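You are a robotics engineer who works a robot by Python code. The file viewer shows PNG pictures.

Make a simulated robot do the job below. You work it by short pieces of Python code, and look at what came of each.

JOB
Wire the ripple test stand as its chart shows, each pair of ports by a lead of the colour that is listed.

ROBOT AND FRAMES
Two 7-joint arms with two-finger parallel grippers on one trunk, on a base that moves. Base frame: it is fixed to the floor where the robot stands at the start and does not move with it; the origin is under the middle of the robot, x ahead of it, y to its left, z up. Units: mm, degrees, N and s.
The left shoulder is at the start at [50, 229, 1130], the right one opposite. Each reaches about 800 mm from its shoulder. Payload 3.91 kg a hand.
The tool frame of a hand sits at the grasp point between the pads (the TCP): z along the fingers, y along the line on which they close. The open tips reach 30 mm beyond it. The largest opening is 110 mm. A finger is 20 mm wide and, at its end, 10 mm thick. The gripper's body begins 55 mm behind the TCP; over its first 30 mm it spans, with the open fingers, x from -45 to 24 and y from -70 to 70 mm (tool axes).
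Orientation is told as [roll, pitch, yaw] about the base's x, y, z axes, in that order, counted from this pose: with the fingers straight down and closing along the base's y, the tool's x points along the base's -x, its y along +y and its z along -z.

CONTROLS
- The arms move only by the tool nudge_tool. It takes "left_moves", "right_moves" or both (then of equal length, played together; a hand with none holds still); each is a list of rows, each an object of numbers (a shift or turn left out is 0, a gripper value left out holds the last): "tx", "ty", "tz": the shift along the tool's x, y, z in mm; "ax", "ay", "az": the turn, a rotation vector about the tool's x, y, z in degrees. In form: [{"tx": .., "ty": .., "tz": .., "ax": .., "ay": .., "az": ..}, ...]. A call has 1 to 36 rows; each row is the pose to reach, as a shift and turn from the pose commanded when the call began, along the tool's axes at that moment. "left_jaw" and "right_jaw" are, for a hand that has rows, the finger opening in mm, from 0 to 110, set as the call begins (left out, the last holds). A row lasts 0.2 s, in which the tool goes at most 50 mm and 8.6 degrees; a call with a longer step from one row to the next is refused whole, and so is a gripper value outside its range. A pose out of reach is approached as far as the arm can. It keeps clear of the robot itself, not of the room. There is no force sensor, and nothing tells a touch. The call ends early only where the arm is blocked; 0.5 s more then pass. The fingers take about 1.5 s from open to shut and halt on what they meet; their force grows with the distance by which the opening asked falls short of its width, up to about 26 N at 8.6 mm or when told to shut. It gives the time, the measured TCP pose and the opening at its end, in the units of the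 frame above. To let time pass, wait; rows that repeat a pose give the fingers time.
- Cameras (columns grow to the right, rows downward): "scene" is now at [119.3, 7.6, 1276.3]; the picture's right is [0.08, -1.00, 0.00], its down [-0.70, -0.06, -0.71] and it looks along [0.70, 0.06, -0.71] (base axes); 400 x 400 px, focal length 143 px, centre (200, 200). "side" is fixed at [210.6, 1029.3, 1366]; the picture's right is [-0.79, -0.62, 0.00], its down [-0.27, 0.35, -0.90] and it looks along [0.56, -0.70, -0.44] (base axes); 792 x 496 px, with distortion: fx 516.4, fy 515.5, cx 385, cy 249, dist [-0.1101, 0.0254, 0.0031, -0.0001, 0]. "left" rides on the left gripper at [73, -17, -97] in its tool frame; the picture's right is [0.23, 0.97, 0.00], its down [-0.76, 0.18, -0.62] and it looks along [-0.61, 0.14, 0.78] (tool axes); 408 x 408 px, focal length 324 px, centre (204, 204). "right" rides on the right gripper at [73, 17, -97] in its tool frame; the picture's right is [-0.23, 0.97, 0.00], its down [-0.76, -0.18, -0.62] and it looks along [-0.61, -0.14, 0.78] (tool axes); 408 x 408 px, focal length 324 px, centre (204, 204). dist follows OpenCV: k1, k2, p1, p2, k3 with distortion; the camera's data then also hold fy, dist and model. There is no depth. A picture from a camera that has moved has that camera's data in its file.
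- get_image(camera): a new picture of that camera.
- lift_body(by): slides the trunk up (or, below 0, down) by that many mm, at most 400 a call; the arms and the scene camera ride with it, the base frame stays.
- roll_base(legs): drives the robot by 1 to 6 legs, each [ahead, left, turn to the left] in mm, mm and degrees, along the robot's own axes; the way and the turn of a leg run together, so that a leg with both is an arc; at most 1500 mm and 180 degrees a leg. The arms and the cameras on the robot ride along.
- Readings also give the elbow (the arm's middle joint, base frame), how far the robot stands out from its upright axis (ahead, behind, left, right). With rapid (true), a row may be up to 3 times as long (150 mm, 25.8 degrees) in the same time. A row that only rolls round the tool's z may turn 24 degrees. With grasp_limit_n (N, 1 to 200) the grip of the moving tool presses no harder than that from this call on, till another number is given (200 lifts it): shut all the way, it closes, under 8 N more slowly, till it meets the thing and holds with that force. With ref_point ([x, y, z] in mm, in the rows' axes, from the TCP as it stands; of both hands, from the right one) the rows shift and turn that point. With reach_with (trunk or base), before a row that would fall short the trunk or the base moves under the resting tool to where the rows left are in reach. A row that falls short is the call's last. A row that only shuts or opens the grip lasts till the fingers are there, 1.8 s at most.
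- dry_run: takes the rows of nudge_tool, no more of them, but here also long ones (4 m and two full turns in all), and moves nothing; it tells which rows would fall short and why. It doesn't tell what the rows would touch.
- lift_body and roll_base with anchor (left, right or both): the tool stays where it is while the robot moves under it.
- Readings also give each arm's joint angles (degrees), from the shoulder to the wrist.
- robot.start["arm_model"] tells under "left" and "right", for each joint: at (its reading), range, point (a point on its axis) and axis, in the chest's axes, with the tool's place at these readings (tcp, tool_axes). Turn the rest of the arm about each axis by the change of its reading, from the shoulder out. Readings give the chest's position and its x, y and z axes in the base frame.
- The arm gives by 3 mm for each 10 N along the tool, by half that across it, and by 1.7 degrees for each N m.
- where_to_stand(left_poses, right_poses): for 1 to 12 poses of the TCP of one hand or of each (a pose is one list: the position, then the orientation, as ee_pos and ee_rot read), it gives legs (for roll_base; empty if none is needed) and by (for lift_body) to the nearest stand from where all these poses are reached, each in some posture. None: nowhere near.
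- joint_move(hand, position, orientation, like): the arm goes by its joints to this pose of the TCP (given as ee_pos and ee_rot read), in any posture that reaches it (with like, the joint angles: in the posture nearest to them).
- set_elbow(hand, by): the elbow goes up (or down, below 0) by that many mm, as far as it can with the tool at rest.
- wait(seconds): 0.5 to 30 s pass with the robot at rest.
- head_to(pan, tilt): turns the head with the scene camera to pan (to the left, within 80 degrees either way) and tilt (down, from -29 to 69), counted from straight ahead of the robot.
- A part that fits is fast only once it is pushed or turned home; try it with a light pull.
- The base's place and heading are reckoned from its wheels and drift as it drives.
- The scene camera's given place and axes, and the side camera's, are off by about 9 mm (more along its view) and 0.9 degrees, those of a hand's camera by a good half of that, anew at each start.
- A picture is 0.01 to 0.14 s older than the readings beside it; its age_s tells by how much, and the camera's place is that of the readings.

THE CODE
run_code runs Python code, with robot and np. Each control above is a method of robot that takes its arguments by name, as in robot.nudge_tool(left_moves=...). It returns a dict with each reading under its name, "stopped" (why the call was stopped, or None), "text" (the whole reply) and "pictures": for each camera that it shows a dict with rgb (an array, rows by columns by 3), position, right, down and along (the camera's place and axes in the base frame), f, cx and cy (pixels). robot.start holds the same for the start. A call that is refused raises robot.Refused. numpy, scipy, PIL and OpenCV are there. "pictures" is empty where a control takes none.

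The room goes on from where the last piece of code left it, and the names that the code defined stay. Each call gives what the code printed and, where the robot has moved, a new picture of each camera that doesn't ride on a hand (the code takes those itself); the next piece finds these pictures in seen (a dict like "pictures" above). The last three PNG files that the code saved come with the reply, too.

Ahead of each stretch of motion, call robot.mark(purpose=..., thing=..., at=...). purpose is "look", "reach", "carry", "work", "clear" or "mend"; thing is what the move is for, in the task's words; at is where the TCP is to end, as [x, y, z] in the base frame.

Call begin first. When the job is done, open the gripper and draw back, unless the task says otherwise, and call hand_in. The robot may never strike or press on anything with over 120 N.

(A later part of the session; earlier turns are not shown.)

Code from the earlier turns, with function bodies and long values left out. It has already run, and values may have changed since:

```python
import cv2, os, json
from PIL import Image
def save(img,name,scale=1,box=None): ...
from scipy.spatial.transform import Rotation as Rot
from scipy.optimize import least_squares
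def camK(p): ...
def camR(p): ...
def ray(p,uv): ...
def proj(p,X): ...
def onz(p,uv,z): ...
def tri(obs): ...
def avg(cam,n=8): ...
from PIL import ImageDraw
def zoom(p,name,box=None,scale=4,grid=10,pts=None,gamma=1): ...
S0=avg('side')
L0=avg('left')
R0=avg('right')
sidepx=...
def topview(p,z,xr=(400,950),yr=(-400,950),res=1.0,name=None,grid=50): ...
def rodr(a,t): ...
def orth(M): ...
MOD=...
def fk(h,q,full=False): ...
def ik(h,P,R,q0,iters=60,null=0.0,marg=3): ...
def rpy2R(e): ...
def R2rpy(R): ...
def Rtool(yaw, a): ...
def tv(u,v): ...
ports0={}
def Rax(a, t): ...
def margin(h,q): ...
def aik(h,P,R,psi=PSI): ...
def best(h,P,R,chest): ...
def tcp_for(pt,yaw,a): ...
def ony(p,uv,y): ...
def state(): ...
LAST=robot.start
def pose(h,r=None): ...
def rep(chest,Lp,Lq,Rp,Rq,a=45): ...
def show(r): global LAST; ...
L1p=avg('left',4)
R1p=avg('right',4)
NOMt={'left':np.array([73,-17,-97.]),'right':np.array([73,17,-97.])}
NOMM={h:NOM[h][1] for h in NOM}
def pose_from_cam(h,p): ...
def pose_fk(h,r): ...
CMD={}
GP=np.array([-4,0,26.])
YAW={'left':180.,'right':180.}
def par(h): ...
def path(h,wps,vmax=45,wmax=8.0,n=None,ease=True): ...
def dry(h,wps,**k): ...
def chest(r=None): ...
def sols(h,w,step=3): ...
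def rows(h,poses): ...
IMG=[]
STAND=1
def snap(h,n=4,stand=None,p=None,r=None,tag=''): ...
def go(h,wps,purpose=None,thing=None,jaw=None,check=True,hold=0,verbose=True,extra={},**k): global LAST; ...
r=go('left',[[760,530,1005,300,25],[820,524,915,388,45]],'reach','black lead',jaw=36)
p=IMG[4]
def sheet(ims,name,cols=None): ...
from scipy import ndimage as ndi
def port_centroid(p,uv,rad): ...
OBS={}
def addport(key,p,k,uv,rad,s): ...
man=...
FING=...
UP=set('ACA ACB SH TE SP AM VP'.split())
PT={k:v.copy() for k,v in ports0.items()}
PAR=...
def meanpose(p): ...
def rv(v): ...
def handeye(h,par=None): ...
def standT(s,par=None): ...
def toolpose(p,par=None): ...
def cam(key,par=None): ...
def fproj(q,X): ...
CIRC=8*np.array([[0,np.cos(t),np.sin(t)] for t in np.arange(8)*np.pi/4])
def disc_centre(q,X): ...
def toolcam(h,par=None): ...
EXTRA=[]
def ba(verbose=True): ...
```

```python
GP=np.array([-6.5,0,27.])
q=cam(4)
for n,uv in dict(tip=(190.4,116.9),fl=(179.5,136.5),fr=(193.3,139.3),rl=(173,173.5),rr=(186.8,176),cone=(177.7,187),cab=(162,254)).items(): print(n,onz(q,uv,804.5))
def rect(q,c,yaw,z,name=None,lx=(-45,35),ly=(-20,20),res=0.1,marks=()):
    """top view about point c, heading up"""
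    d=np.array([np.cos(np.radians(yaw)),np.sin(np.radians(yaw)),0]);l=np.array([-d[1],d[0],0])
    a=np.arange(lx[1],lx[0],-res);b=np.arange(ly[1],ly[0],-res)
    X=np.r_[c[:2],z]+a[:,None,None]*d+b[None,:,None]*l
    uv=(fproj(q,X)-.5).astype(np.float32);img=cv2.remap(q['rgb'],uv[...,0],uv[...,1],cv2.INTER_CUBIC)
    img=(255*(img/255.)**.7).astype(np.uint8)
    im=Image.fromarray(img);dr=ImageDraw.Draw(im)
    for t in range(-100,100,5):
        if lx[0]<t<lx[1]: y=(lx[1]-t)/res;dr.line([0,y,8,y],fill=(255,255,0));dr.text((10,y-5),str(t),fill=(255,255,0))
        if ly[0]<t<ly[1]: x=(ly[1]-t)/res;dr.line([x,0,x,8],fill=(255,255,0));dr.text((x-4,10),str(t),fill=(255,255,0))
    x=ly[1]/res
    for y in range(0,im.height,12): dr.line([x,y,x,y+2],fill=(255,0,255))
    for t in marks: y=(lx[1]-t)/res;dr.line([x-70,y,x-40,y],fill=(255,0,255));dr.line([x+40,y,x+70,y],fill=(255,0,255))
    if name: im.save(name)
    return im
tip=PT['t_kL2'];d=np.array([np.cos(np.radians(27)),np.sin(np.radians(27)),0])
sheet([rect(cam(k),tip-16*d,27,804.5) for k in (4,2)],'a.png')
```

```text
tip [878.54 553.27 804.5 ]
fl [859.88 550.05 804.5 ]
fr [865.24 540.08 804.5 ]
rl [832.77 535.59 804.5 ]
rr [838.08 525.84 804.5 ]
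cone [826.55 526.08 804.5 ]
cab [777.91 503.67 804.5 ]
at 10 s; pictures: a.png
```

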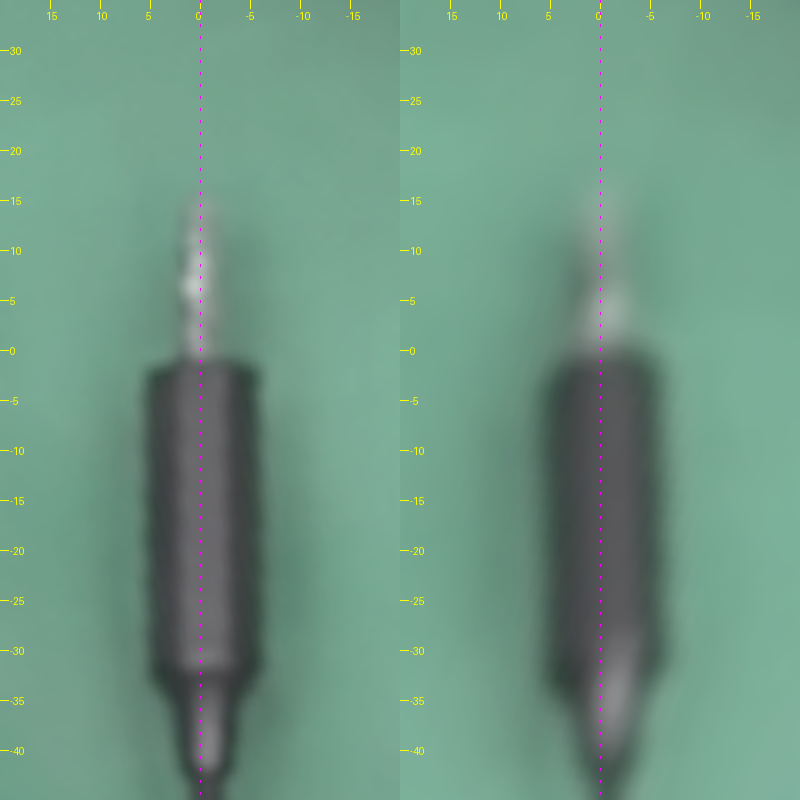

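```python
def dvec(y): return np.array([np.cos(np.radians(y)),np.sin(np.radians(y)),0])
g=PT['t_kL2']-38*dvec(27.8)+[0.1,-0.2,0]
go('left',[[g[0],g[1],832,387.8,45]],'reach','black lead',jaw=32)
p=snap('left');print({k:(v[0],R2rpy(v[1])) for k,v in p['poses'].items()})
q=cam(p['id'])
zoom(p,'a.png',(0,0,408,300),3,grid=20,pts=[fproj(q,PT[k]) for k in('BP','BM','BE','DCP','t_kL1','t_kL2')],gamma=.8)
rect(q,PT['t_kL2']-18*dvec(27.8),27.8,804.5,'b.png',ly=(-30,60))
```

```text
left n=4 t=11.1 stopped=None pad=[845.25 534.92 831.56] err=[ 0.37 -0.35 -0.39] rot=[-0.16  0.14  0.13] w=31.9 q=[83.4, 34.5, -107.0, 97.4, -144.5, 78.5, 106.6] el=[579.7, 713.8, 1094.7] chestz=1130.8
{'read': (array([832.5, 528.2, 855.3]), array([   0.1,   44.8, -152. ])), 'cam': (array([832.35, 529.38, 855.35]), array([   0.04,   44.82, -152.1 ])), 'fk': (array([833.31, 528.61, 855.61]), array([   0.11,   44.91, -151.98])), 'cmd': (array([832.13, 528.55, 855.69]), array([   0. ,   45. , -152.2]))}
at 11 s; pictures: scene, side, a.png, b.png
```

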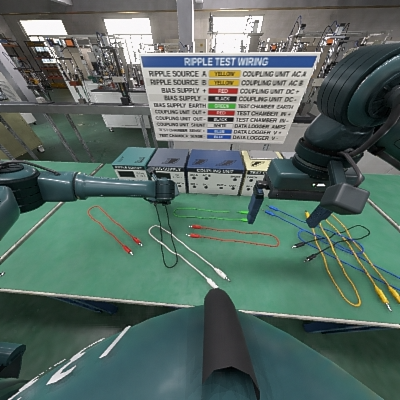

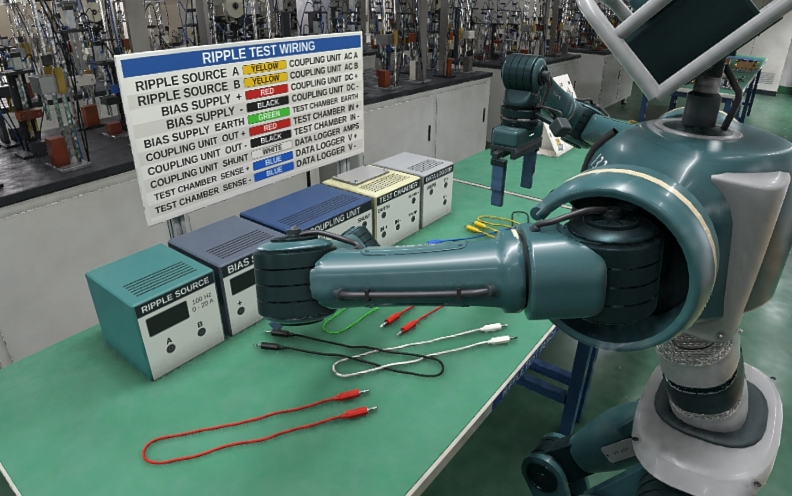

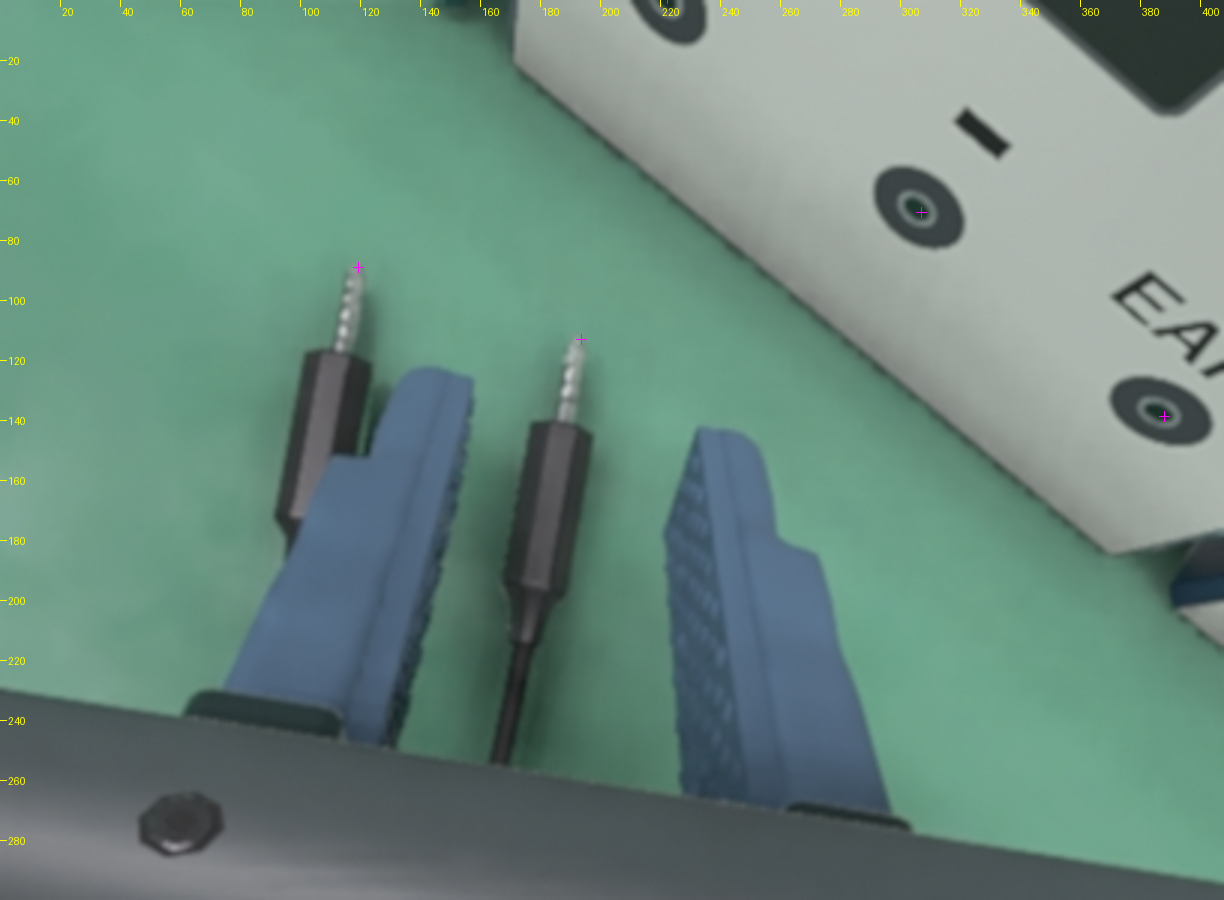

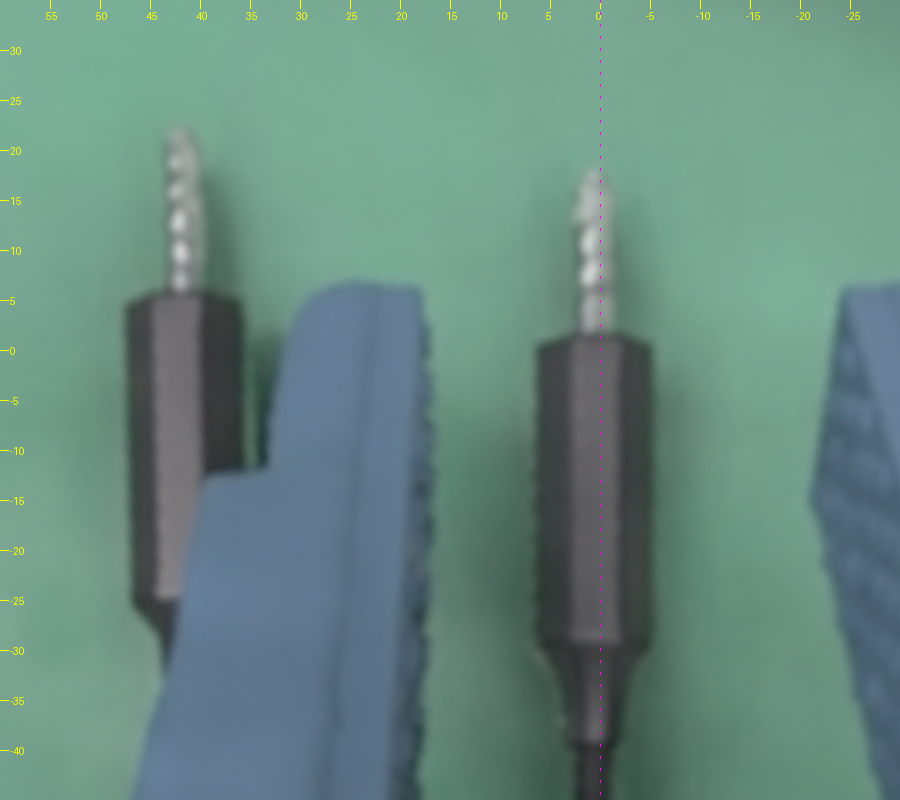

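```python
def autoports(i,skip=(),s=.25,only=None):
    q=cam(i);got=[]
    for k in (only or ports0):
        if k in skip: continue
        c=fproj(q,PT[k]+CIRC);uv=fproj(q,PT[k]);rad=np.linalg.norm(c-uv,axis=1).max()
        if (PT[k]-q['position'])@q['along']<30 or c.min()<2 or c.max()>406: continue
        n=np.roll(c,-1,0);area=abs((c[:,0]*n[:,1]-n[:,0]*c[:,1]).sum())/2/.9
        r=port_centroid(IMG[i],uv,rad)
        if r is None or not .85<r[1]/area<1.15 or np.linalg.norm(r[0]-uv)>8:
            if r is not None and uv[1]<290: print('  skip',k,round(r[1]/area,2),r[0]-uv)
            continue
        OBS.setdefault(i,{})[k]=(r[0],s);got.append(f"{k}{r[0]-disc_centre(q,PT[k])} a{r[1]/area:.2f}")
    print('img',i,*got)
autoports(5)
q=cam(5);c=PT['t_kL2']-18*dvec(27.8);l=dvec(117.8)
OBS[5]['t_kL2']=(fproj(q,c+18.4*dvec(27.8)+.6*l),.7);OBS[5]['t_kL1']=(fproj(q,c+22.5*dvec(27.8)+42*l),.7)
FING+=[('left',31.9,(10,-1),(157.7,125.8)),('left',31.9,(10,1),(232.3,142.3)),('left',31.9,(-10,1),(221,177.5))]
ba()
print({k:np.round(PT[k],1).tolist() for k in('t_kL1','t_kL2','BM','DCM')})
q=cam(5)
for uv in[(171,21),(370,184.5)]:
    o,v=ray(q,uv);print('panel foot',o+v*(PT['BM'][0]-o[0])/v[0])
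S2=avg('side',4);qs=cam('S');P,R=toolpose(IMG[5])
zoom(S2,'a.png',(250,305,310,350),16,pts=[fproj(qs,P+R@np.array([x,y,30])) for x in(-10,10) for y in(-16,16,-24)])
```

```text
img 5 BM[-1.26 -1.08] a0.95
chi2/dof 0.27
left [-0.65  6.56 -3.2  -0.29  0.27 -0.1 ] +- [0.62 0.36 1.12 0.13 0.11 0.14]
right [-9.53 -1.42  3.8  -0.16 -0.01 -0.07] +- [0.66 0.91 1.05 0.24 0.3  0.17]
S [ 7.84 -6.68 -3.82  0.25  0.15 -0.17] +- [4.03 3.1  3.61 0.19 0.23 0.13]
st0 [-1.77 -2.44  0.11] +- [1.7  1.59 0.23]
glob [913.55   1.83 843.49 804.49] +- [1.27 3.11 1.53 1.73]
fing [ 9.38  0.54 29.96] +- [0.14 0.25 0.65]
('img', 'S') rms 0.31 max 1.1 
('img', 2) rms 0.22 max 0.6 [-0.09  0.12  0.02  0.01  0.01  0.01]
('img', 4) rms 0.12 max 0.3 [ 0.1   0.31 -0.05  0.02 -0.    0.01]
('img', 0) rms 0.4 max 0.9 [-0.06 -0.03  0.07  0.01 -0.01 -0.02]
('img', 1) rms 0.27 max 0.6 [ 0.06  0.03  0.02 -0.   -0.    0.01]
('img', 3) rms 0.31 max 0.7 [ 0.04 -0.04 -0.07  0.    0.01 -0.01]
('img', 5) rms 0.1 max 0.1 [-0.07 -0.37  0.02 -0.    0.   -0.01]
('fing', '') rms 0.58 max 1.3 
{'t_kL1': [862.8, 592.2, 804.5], 't_kL2': [878.6, 553.6, 804.5], 'BM': [913.9, 520.3, 843.5], 'DCM': [913.6, 345.8, 843.5]}
panel foot [913.94 596.32 802.5 ]
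panel foot [913.94 445.   802.38]
at 11 s; pictures: a.png
```

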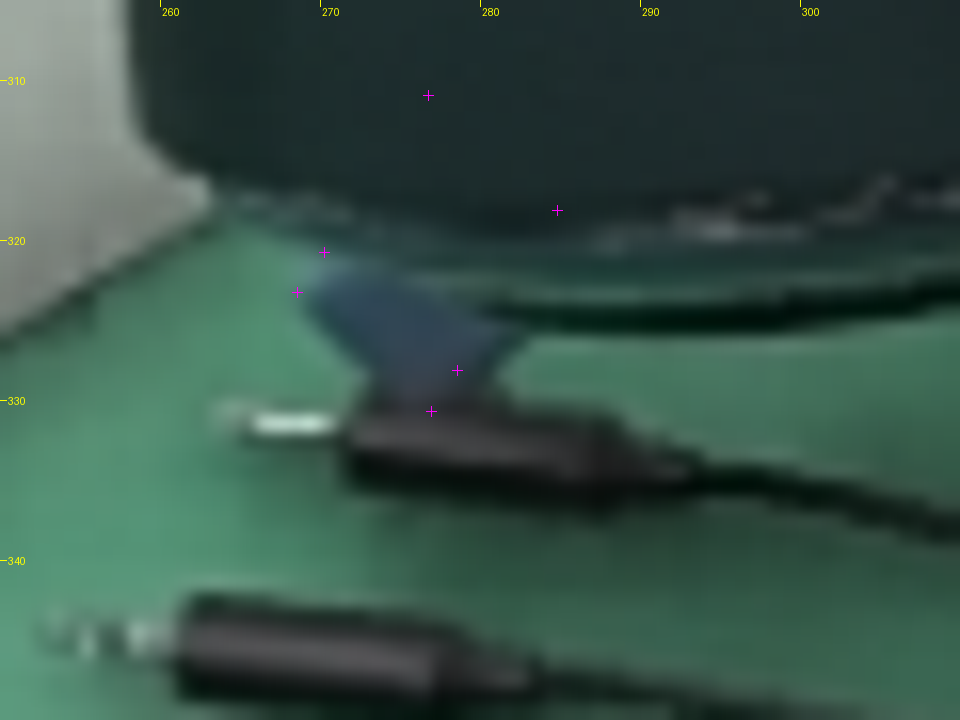

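```python
def padof(i):
    P,R=toolpose(IMG[i]);return P+R@GP
def grip(h,jaw,purpose=None,thing=None,extra={}):
    global LAST
    if purpose: robot.mark(purpose=purpose,thing=thing,at=[round(float(x),1) for x in CMD[h][0]])
    r=robot.nudge_tool(**{h+'_moves':[{}],h+'_jaw':jaw},**extra);LAST=r;P,R=pose(h)
    print('grip',h,'t',r['t'],'w',r[h+'_width'],'err',P-CMD[h][0],r['stopped']);return r
tgt=PT['t_kL2']-38*dvec(27.8);tgt[2]=804.2
off=par('left')[:3]-padof(5);print(off)
go('left',[[*(tgt+off),387.8,45]],'reach','black lead',n=3)
p6=snap('left')
grip('left',0)
p7=snap('left')
sheet([zoom(p,None,(110,70,270,250),5,grid=20,gamma=.7) for p in(p6,p7)],'a.png')
```

```text
[-0.47  0.22  0.29]
left n=3 t=12.0 stopped=None pad=[844.27 536.26 804.79] err=[-0.17  0.21  0.32] rot=[-0.05  0.09  0.1 ] w=31.9 q=[80.2, 33.5, -107.8, 95.0, -147.3, 76.6, 108.2] el=[576.7, 708.8, 1081.4] chestz=1130.8
grip left t 12.7 w 11.2 err [-0.27  0.11  0.32] None
at 13 s; pictures: scene, side, a.png
```

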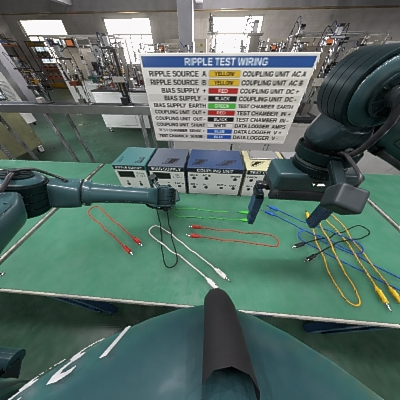

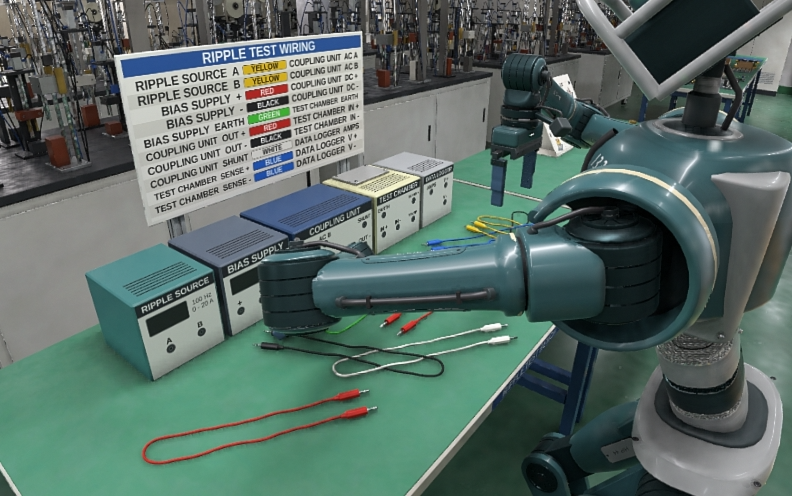

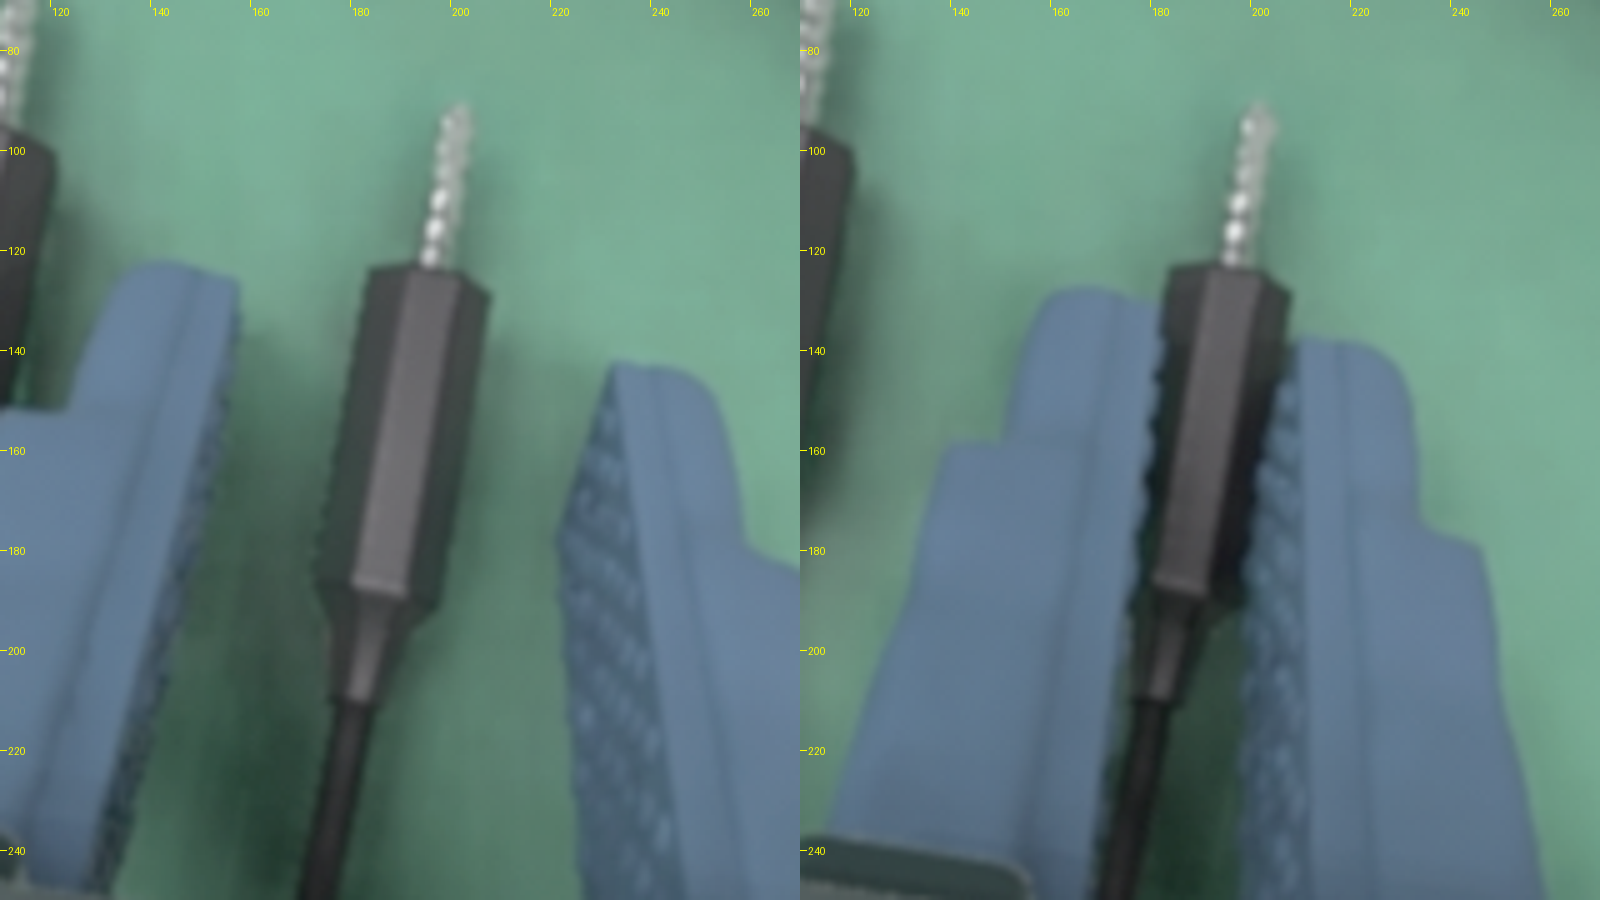

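```python
autoports(6);q=cam(6);OBS.setdefault(6,{})['t_kL2']=(np.array([202.2,90.2]),.7)
go('left',[[838,515,845,383,45],[828,410,858,366,45],[845,346,843.5,360,45]],'carry','black lead to COUPLING UNIT DC -',vmax=40)
p=snap('left');autoports(p['id']);q=cam(p['id'])
zoom(p,'a.png',(0,0,408,300),3,grid=20,pts=[fproj(q,PT[k]) for k in('DCM','DCP','ACB','OP')],gamma=.8)
sheet([zoom(p,None,(110,70,270,250),5,grid=20,gamma=.7) for p in(p7,p)],'b.png')
```

```text
img 6 BM[-0.86  0.31] a0.97
left n=7 t=14.5 stopped=None pad=[844.71 347.28 842.06] err=[-0.2   1.3  -1.39] rot=[-0.07  0.2   0.03] w=11.1 q=[84.1, 16.2, -106.1, 91.7, -144.1, 69.1, 94.3] el=[616.1, 625.3, 1090.6] chestz=1128.9
img 8 DCM[ 0.59 -0.49] a0.95 OP[-0.01 -0.74] a0.94
at 15 s; pictures: scene, side, a.png, b.png
```

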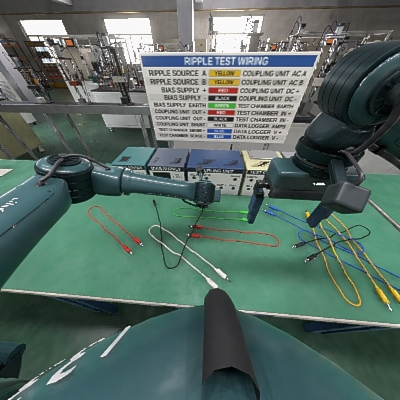

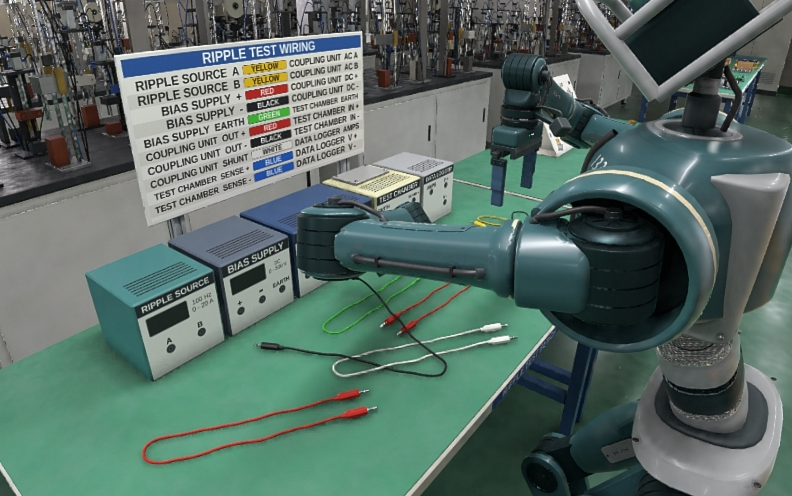

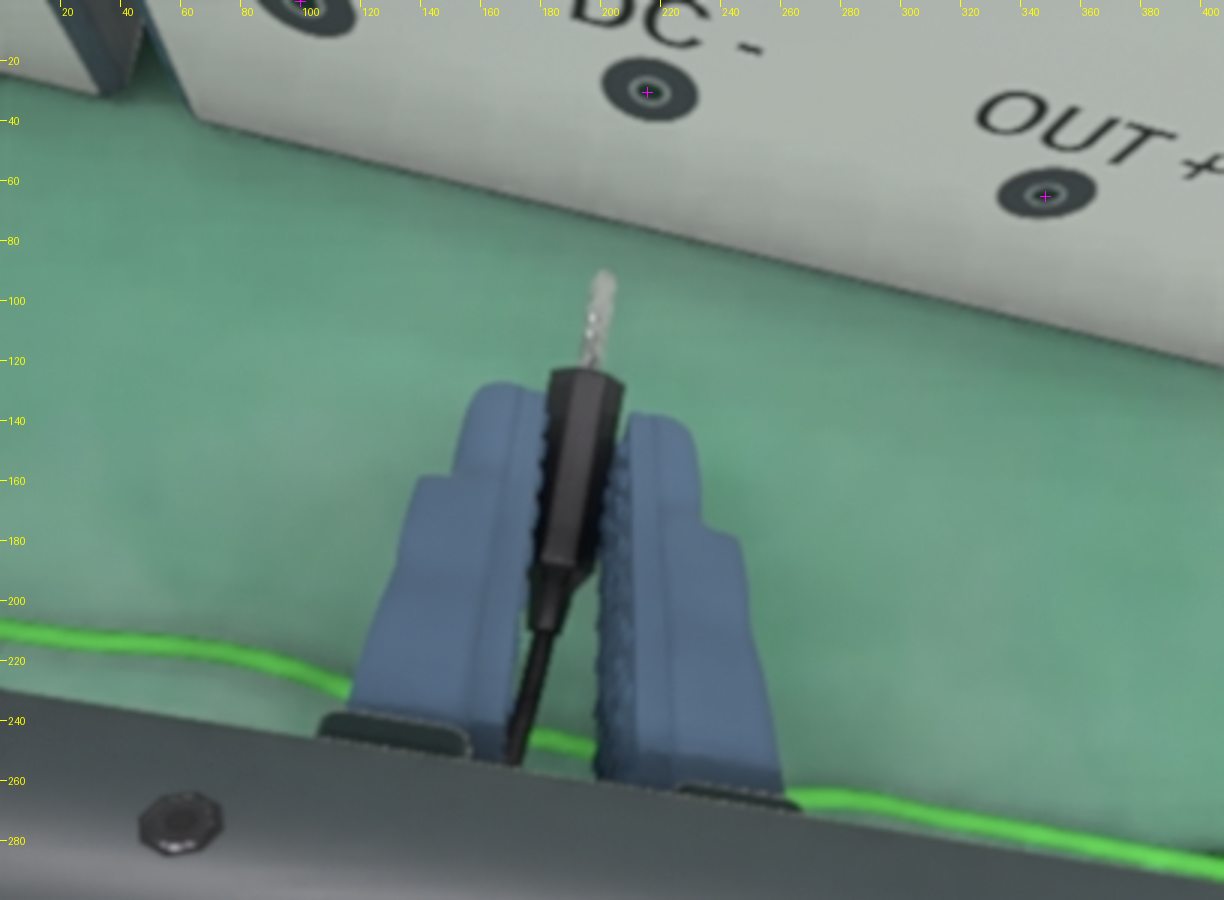

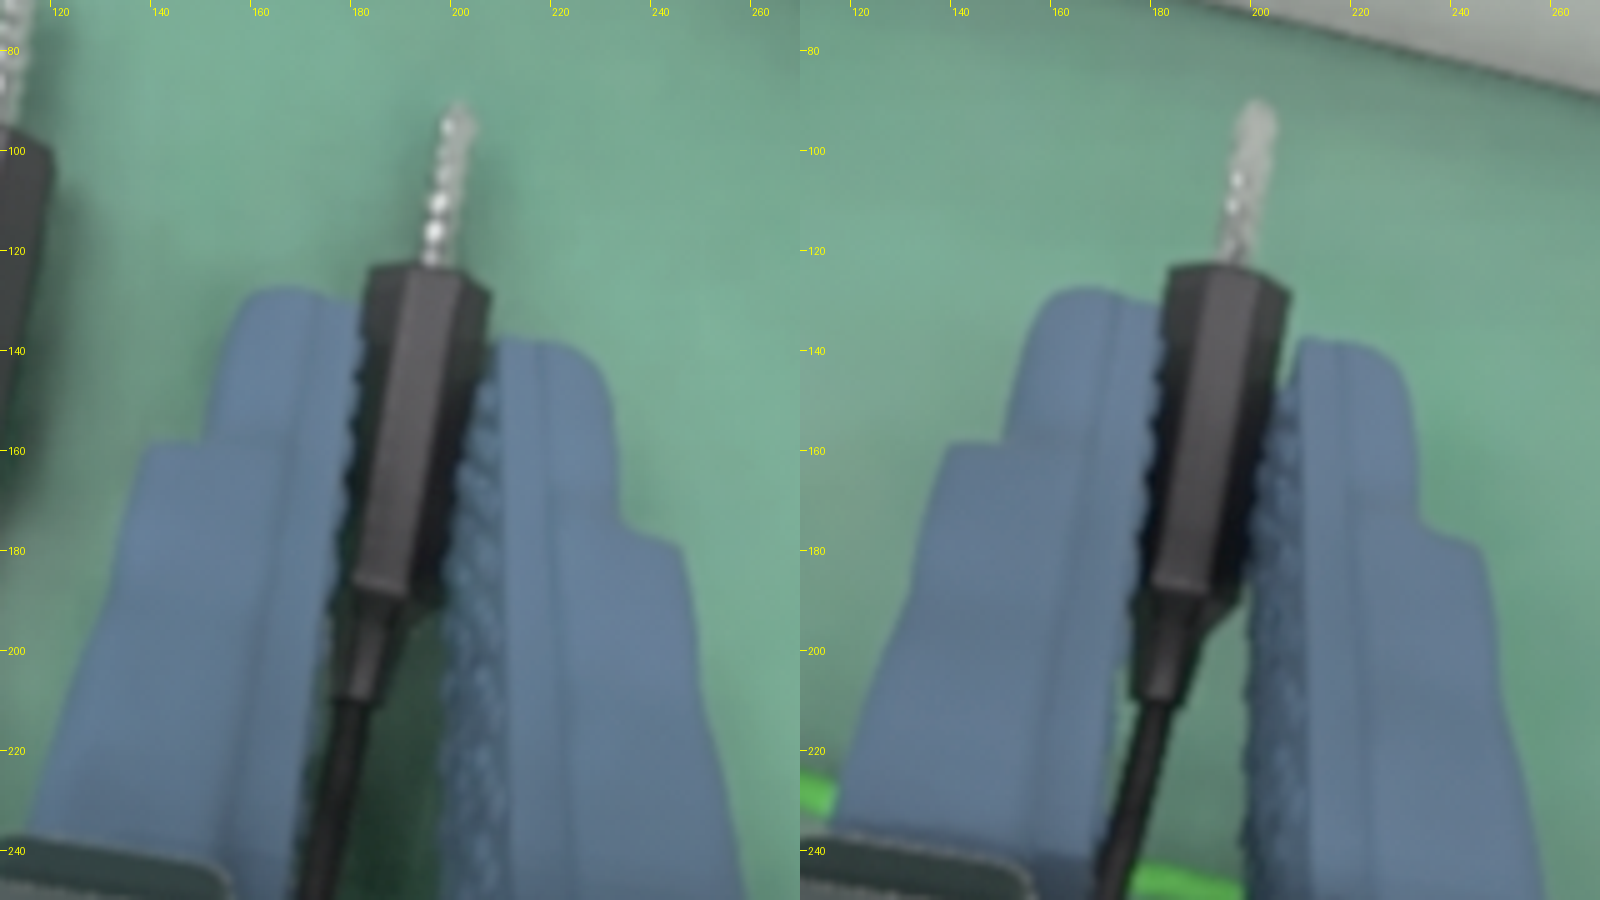

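```python
for a,b,dd in [('RA','RB',60),('BP','BM',50),('BM','BE',50),('DCP','DCM',55),('DCM','OP',70),('OP','OM',55),('IP','IM',55),('IM','SM',65),('AM','VP',70),('ACA','DCP',0),('ACB','DCM',0),('SH','OM',0),('TE','IP',0),('SP','SM',0),('VP','VM',0)]:
    EXTRA.append((('sp',a+b),lambda par,pt,a=a,b=b,dd=dd:np.array([(pt[a][1]-pt[b][1]-dd)/(.2 if dd else .1)]),[('X',a),('X',b)]))
PAR['foot']=np.array([-41.])
def footpts(i,ys):
    """subpixel points of the panels' lower edge"""
    q=cam(i);g=PAR['glob'];G=q['rgb'].astype(float)[...,0];out=[]
    for y in ys:
        X=np.array([g[0]+g[1]*(y-300)/1000,y,g[2]+PAR['foot'][0]]);a=fproj(q,X);t=fproj(q,X+[0,1,0])-a;t/=np.linalg.norm(t);n=np.array([-t[1],t[0]])
        if n@(fproj(q,X+[0,0,1])-a)<0:n=-n
        if min(a)<8 or max(a)>400 or a[1]>215+a[0]*.15: continue
        s=np.arange(-5,5.01,.25);pts=a+s[:,None,None]*n+np.arange(-3,4)[None,:,None]*t
        v=ndi.map_coordinates(G,[pts[...,1]-.5,pts[...,0]-.5],order=3).mean(1);d=np.gradient(v);k=d.argmax()
        if 1<k<len(s)-2 and d[k]>2:
            w=np.clip(d-d[k]*.5,0,None)*(np.abs(s-s[k])<2);out.append((a+n*(w@s)/w.sum(),(w@s)/w.sum()))
    return out
def addfoot(i,ys):
    pts=footpts(i,ys);print('foot',i,np.array([x[1] for x in pts]));U=np.array([x[0] for x in pts])
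    if len(U)==0:return
    def f(par,pt):
        q=cam(i,par);g=par['glob'];y0=np.mean(ys)
        A,B=[fproj(q,[g[0]+g[1]*(y-300)/1000,y,g[2]+par['foot'][0]]) for y in(y0-20,y0+20)];t=(B-A)/np.linalg.norm(B-A)
        return (U-A)@np.array([-t[1],t[0]])/.5
    p=IMG[i];EXTRA.append((('x',i),f,[('P',p['hand']),('P','i%d'%i),('P','glob'),('P','foot')]+([('P','st%d'%p['stand'])] if p['stand']!=1 else [])))
addfoot(2,[400,460,520,580,640,730]);addfoot(4,[455,490,530,585]);addfoot(5,[455,490,530,585]);addfoot(6,[470,500,530,560]);addfoot(8,[250,290,330,370,410])
ba()
P,R=toolpose(IMG[6]);tt=R.T@(PT['t_kL2']-P);print('tip in tool',tt,'rel pad (fwd,left,up)',Rtool(0,45)@(tt-GP))
P,R=toolpose(IMG[8]);print('tip now',P+R@tt,'port',PT['DCM'],'yaw,tilt',R2rpy(R))
```

```text
foot 2 [0.12 0.17 0.19 0.13 0.09 0.14]
foot 4 [0.18 0.16 0.32 0.05]
foot 5 [0.11 0.14 0.21 0.05]
foot 6 [-0.6  -0.66 -0.62 -0.63]
foot 8 [0.76 0.69 0.7  0.75 0.63]
chi2/dof 0.22
left [-0.67  6.53 -3.24 -0.3   0.24 -0.04] +- [0.59 0.35 1.06 0.11 0.1  0.11]
right [-9.43 -1.32  3.85 -0.1   0.01 -0.04] +- [0.63 0.82 1.01 0.22 0.26 0.17]
S [ 7.34 -6.61 -4.52  0.21  0.18 -0.14] +- [3.52 2.43 3.26 0.16 0.2  0.12]
st0 [-1.49 -2.8   0.1 ] +- [1.53 1.44 0.22]
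glob [914.07   0.06 843.25 804.41] +- [0.73 2.18 1.15 1.46]
fing [ 9.38  0.54 29.95] +- [0.14 0.24 0.62]
foot [-40.93] +- [0.25]
('img', 'S') rms 0.32 max 1.2 
('img', 2) rms 0.24 max 0.6 [-0.1   0.1  -0.    0.    0.01  0.01]
('img', 4) rms 0.2 max 0.4 [ 0.12  0.35 -0.16  0.02  0.01  0.02]
('img', 0) rms 0.41 max 1.0 [-0.05 -0.03  0.08  0.01 -0.01 -0.02]
('img', 1) rms 0.29 max 0.6 [ 0.05  0.03  0.02 -0.   -0.    0.01]
('img', 3) rms 0.33 max 0.8 [ 0.07 -0.04 -0.06  0.    0.   -0.01]
('img', 5) rms 0.12 max 0.2 [-0.11 -0.27 -0.03 -0.    0.01 -0.01]
('img', 6) rms 0.22 max 0.4 [ 0.2  -0.1   0.02 -0.01 -0.01  0.01]
('img', 8) rms 0.19 max 0.3 [-0.19 -0.01  0.14 -0.   -0.   -0.01]
('fing', '') rms 0.57 max 1.4 
('x', 2) rms 0.17 max 0.3 [-0.1   0.1  -0.    0.    0.01  0.01]
('x', 4) rms 0.29 max 0.5 [ 0.12  0.35 -0.16  0.02  0.01  0.02]
('x', 5) rms 0.13 max 0.3 [-0.11 -0.27 -0.03 -0.    0.01 -0.01]
('x', 6) rms 0.26 max 0.3 [ 0.2  -0.1   0.02 -0.01 -0.01  0.01]
('x', 8) rms 0.09 max 0.1 [-0.19 -0.01  0.14 -0.   -0.   -0.01]
tip in tool [20.59  0.14 53.71] rel pad (fwd,left,up) [38.04 -0.14  0.27]
tip now [883.13 347.32 842.07] port [914.06 345.56 843.24] yaw,tilt [   0.07   44.86 -179.92]
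at 15 s; pictures: none, as the robot has not moved
```

```python
def upd(i,verbose=True):
    """refine this picture's pose only"""
    k='i%d'%i;d=OBS.get(i,{});ex=[f for nm,f,dep in EXTRA if nm==('x',i)]
    def f(x):
        par=dict(PAR);par[k]=x;q=cam(i,par)
        return np.concatenate([x/[.5,.5,.5,.08,.08,.08]]+[((fproj(q,PT[n]) if n.startswith('t_') else disc_centre(q,PT[n]))-uv)/s for n,(uv,s) in d.items()]+[e(par,PT) for e in ex])
    r=least_squares(f,np.zeros(6),diff_step=None,loss='soft_l1',f_scale=2);PAR[k]=r.x
    if verbose: print('upd',i,r.x,'rms',np.sqrt((r.fun[6:]**2).mean()).round(2) if len(r.fun)>6 else '')
def tipnow(i,tt):
    P,R=toolpose(IMG[i]);return P+R@tt
def shifted(h,d,dyaw=0,dtilt=0):
    w=par(h);w[:3]+=d;w[3]+=dyaw;w[4]+=dtilt;return w
d=PT['DCM']-tipnow(8,tt)-[4,0,0]
go('left',[shifted('left',d)],'carry','black lead to COUPLING UNIT DC -',n=3)
p=snap('left');i=p['id'];autoports(i);addfoot(i,[250,280,305,385,410]);upd(i);q=cam(i)
print('port - tip',PT['DCM']-tipnow(i,tt))
zoom(p,'a.png',(120,40,290,200),6,grid=20,pts=[fproj(q,PT['DCM']),fproj(q,tipnow(i,tt))],gamma=.8)
```

```text
left n=3 t=15.6 stopped=None pad=[872.11 345.48 844.16] err=[ 0.26  1.26 -0.46] rot=[-0.07  0.2   0.03] w=11.1 q=[83.9, 14.3, -105.1, 84.9, -142.3, 65.7, 90.3] el=[620.1, 612.7, 1090.4] chestz=1128.9
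img 9 DCP[ 1.33 -0.5 ] a0.95 DCM[ 0.68 -0.23] a0.97 OP[ 0.13 -0.75] a0.94
foot 9 [0.77 0.8  0.75 0.82 0.86]
upd 9 [-0.59  0.33  0.5   0.    0.02 -0.  ] rms 0.47
port - tip [ 3.88  0.31 -1.29]
at 16 s; pictures: scene, side, a.png
```

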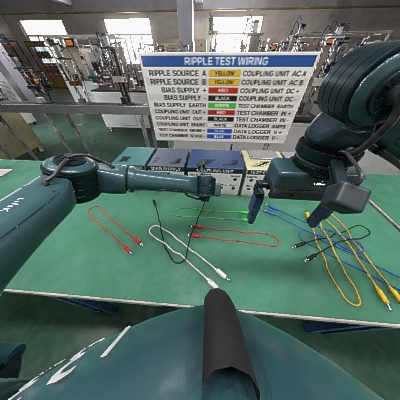

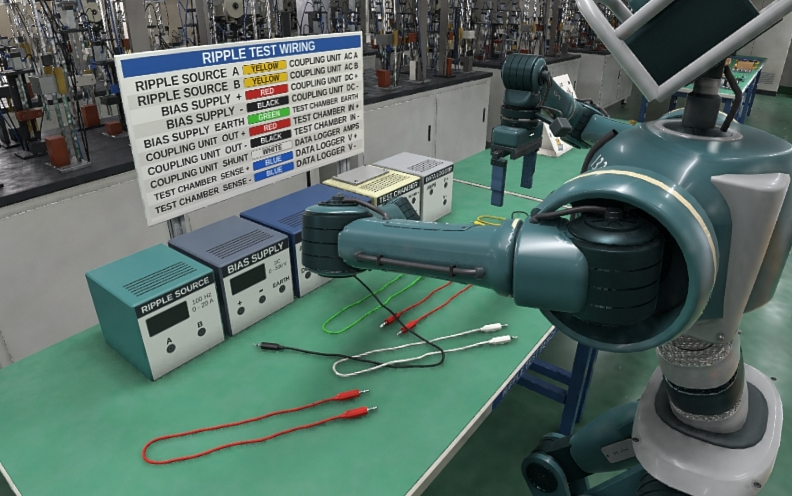

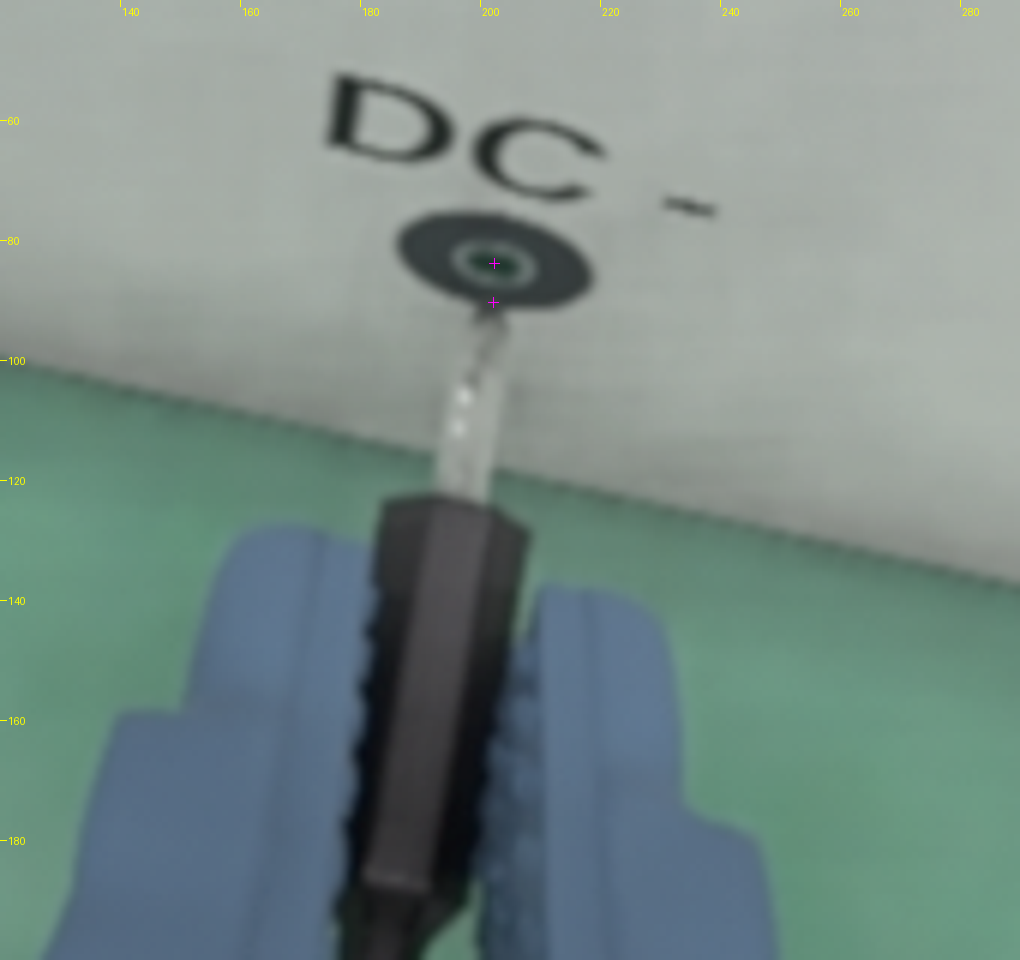

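```python
ba(False);P,R=toolpose(IMG[6]);tt=R.T@(PT['t_kL2']-P);e=PT['DCM']-tipnow(9,tt);print(e,Rtool(0,45)@(tt-GP))
def line(h,ds,purpose,thing,jaw=None,verbose=True):
    """straight rows: list of base-frame shifts from the commanded pose"""
    global LAST
    P0,R0=CMD[h];ps=[(P0+np.array(d,float),R0) for d in ds]
    robot.mark(purpose=purpose,thing=thing,at=[round(float(x),1) for x in ps[-1][0]])
    kw={h+'_moves':rows(h,ps)}
    if jaw is not None: kw[h+'_jaw']=jaw
    r=robot.nudge_tool(**kw);LAST=r;CMD[h]=ps[-1];P,R=pose(h)
    print(f"{h} line t={r['t']} stopped={r['stopped']} pad={P+R@GP} err={P-CMD[h][0]} rot={np.degrees(Rot.from_matrix(R@CMD[h][1].T).as_rotvec())} w={r[h+'_width']}")
    if r['stopped']: print(r['text']);raise RuntimeError('stopped')
c=np.array([0,e[1],e[2]*.8])
line('left',[c+[2,0,0],c+[5,0,0],c+[8,0,0],c+[11,0,0]],'work','black lead into COUPLING UNIT DC -')
p=snap('left');i=p['id'];autoports(i,skip=['DCM']);addfoot(i,[250,280,305,385,410]);upd(i);q=cam(i)
print('port - tip',PT['DCM']-tipnow(i,tt))
sheet([zoom(x,None,(130,60,280,220),5,grid=20,gamma=.8) for x in (IMG[9],p)],'a.png')
```

```text
chi2/dof 0.22
left [-0.59  6.54 -3.29 -0.29  0.24 -0.01] +- [0.58 0.34 1.04 0.11 0.1  0.1 ]
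right [-9.38 -1.27  3.85 -0.08  0.02 -0.03] +- [0.62 0.82 1.   0.21 0.26 0.17]
S [ 6.81 -6.72 -4.36  0.21  0.21 -0.13] +- [3.48 2.4  3.25 0.16 0.19 0.12]
st0 [-1.57 -2.99  0.11] +- [1.5  1.43 0.22]
glob [914.4   -0.47 843.05 804.29] +- [0.65 1.94 1.11 1.44]
fing [ 9.38  0.56 29.96] +- [0.14 0.24 0.61]
foot [-40.97] +- [0.24]
[ 3.75  0.33 -1.16] [38.11 -0.15  0.19]
left line t=16.8 stopped=None pad=[881.41 344.66 842.96] err=[-1.44  0.13 -0.73] rot=[-0.14  0.2   0.06] w=11.1
img 10 ACB[-0.16 -0.12] a0.97 DCP[ 0.26 -0.12] a0.96 OP[-0.25 -0.24] a0.94
foot 10 [0.35 0.38 0.42 0.42 0.2 ]
upd 10 [-0.22 -0.01  0.27  0.01  0.02 -0.01] rms 0.22
port - tip [-5.38  0.07 -0.03]
at 17 s; pictures: scene, side, a.png
```

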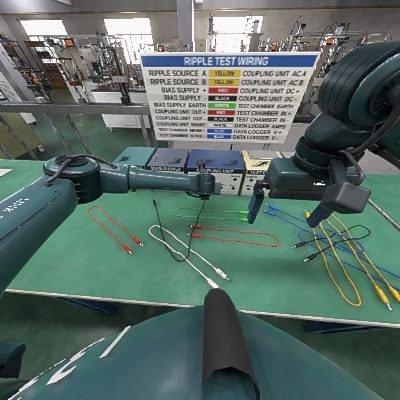

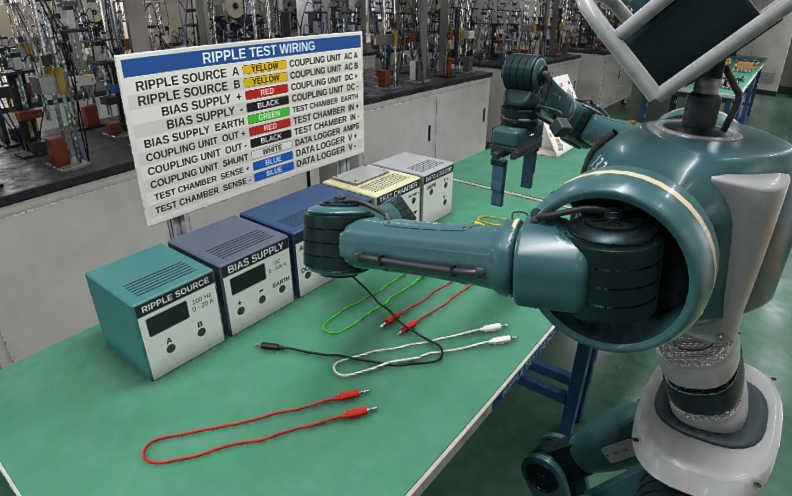

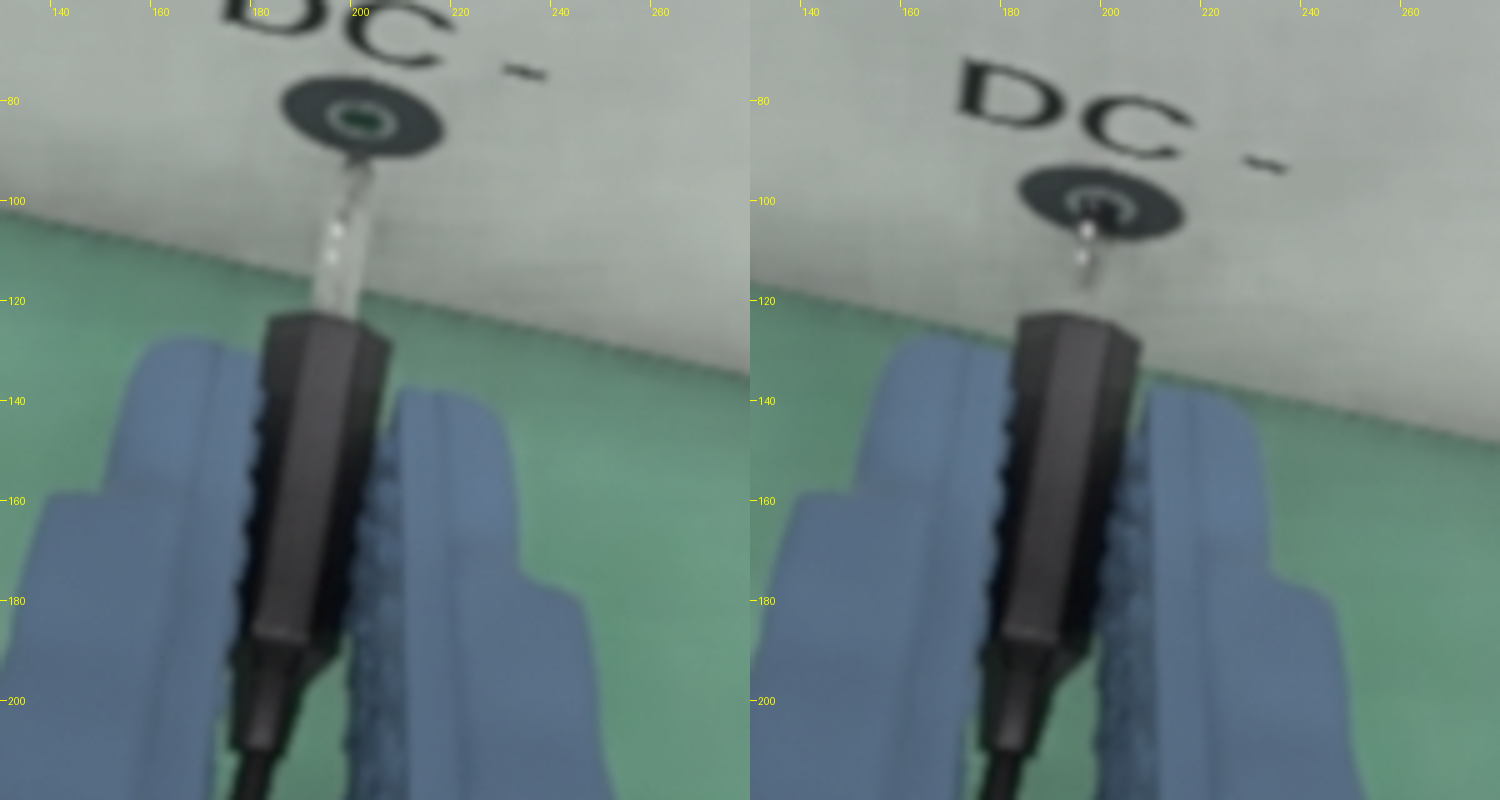

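```python
line('left',[[4,0,0],[8,0,0],[12,0,0],[14.5,0,0]],'work','black lead into COUPLING UNIT DC -')
p=snap('left');i=p['id'];autoports(i,skip=['DCM']);addfoot(i,[250,280,305,385,410]);upd(i);q=cam(i)
print('port - tip',PT['DCM']-tipnow(i,tt))
sheet([zoom(x,None,(130,60,280,220),5,grid=20,gamma=.8) for x in (IMG[10],p)],'a.png')
```

```text
left line t=18.0 stopped=None pad=[893.03 344.63 844.41] err=[-4.24  0.03  0.77] rot=[-0.   0.4  0.1] w=11.1
img 11 ACA[0.26 0.47] a0.98 ACB[0.51 0.49] a0.97 DCP[0.39 0.31] a0.97 OP[0.35 0.22] a0.96
foot 11 [ 0.1   0.06  0.09  0.17 -0.04]
upd 11 [ 0.12  0.17 -0.05  0.01  0.04 -0.01] rms 0.28
port - tip [-17.31   0.06  -0.04]
at 18 s; pictures: scene, side, a.png
```

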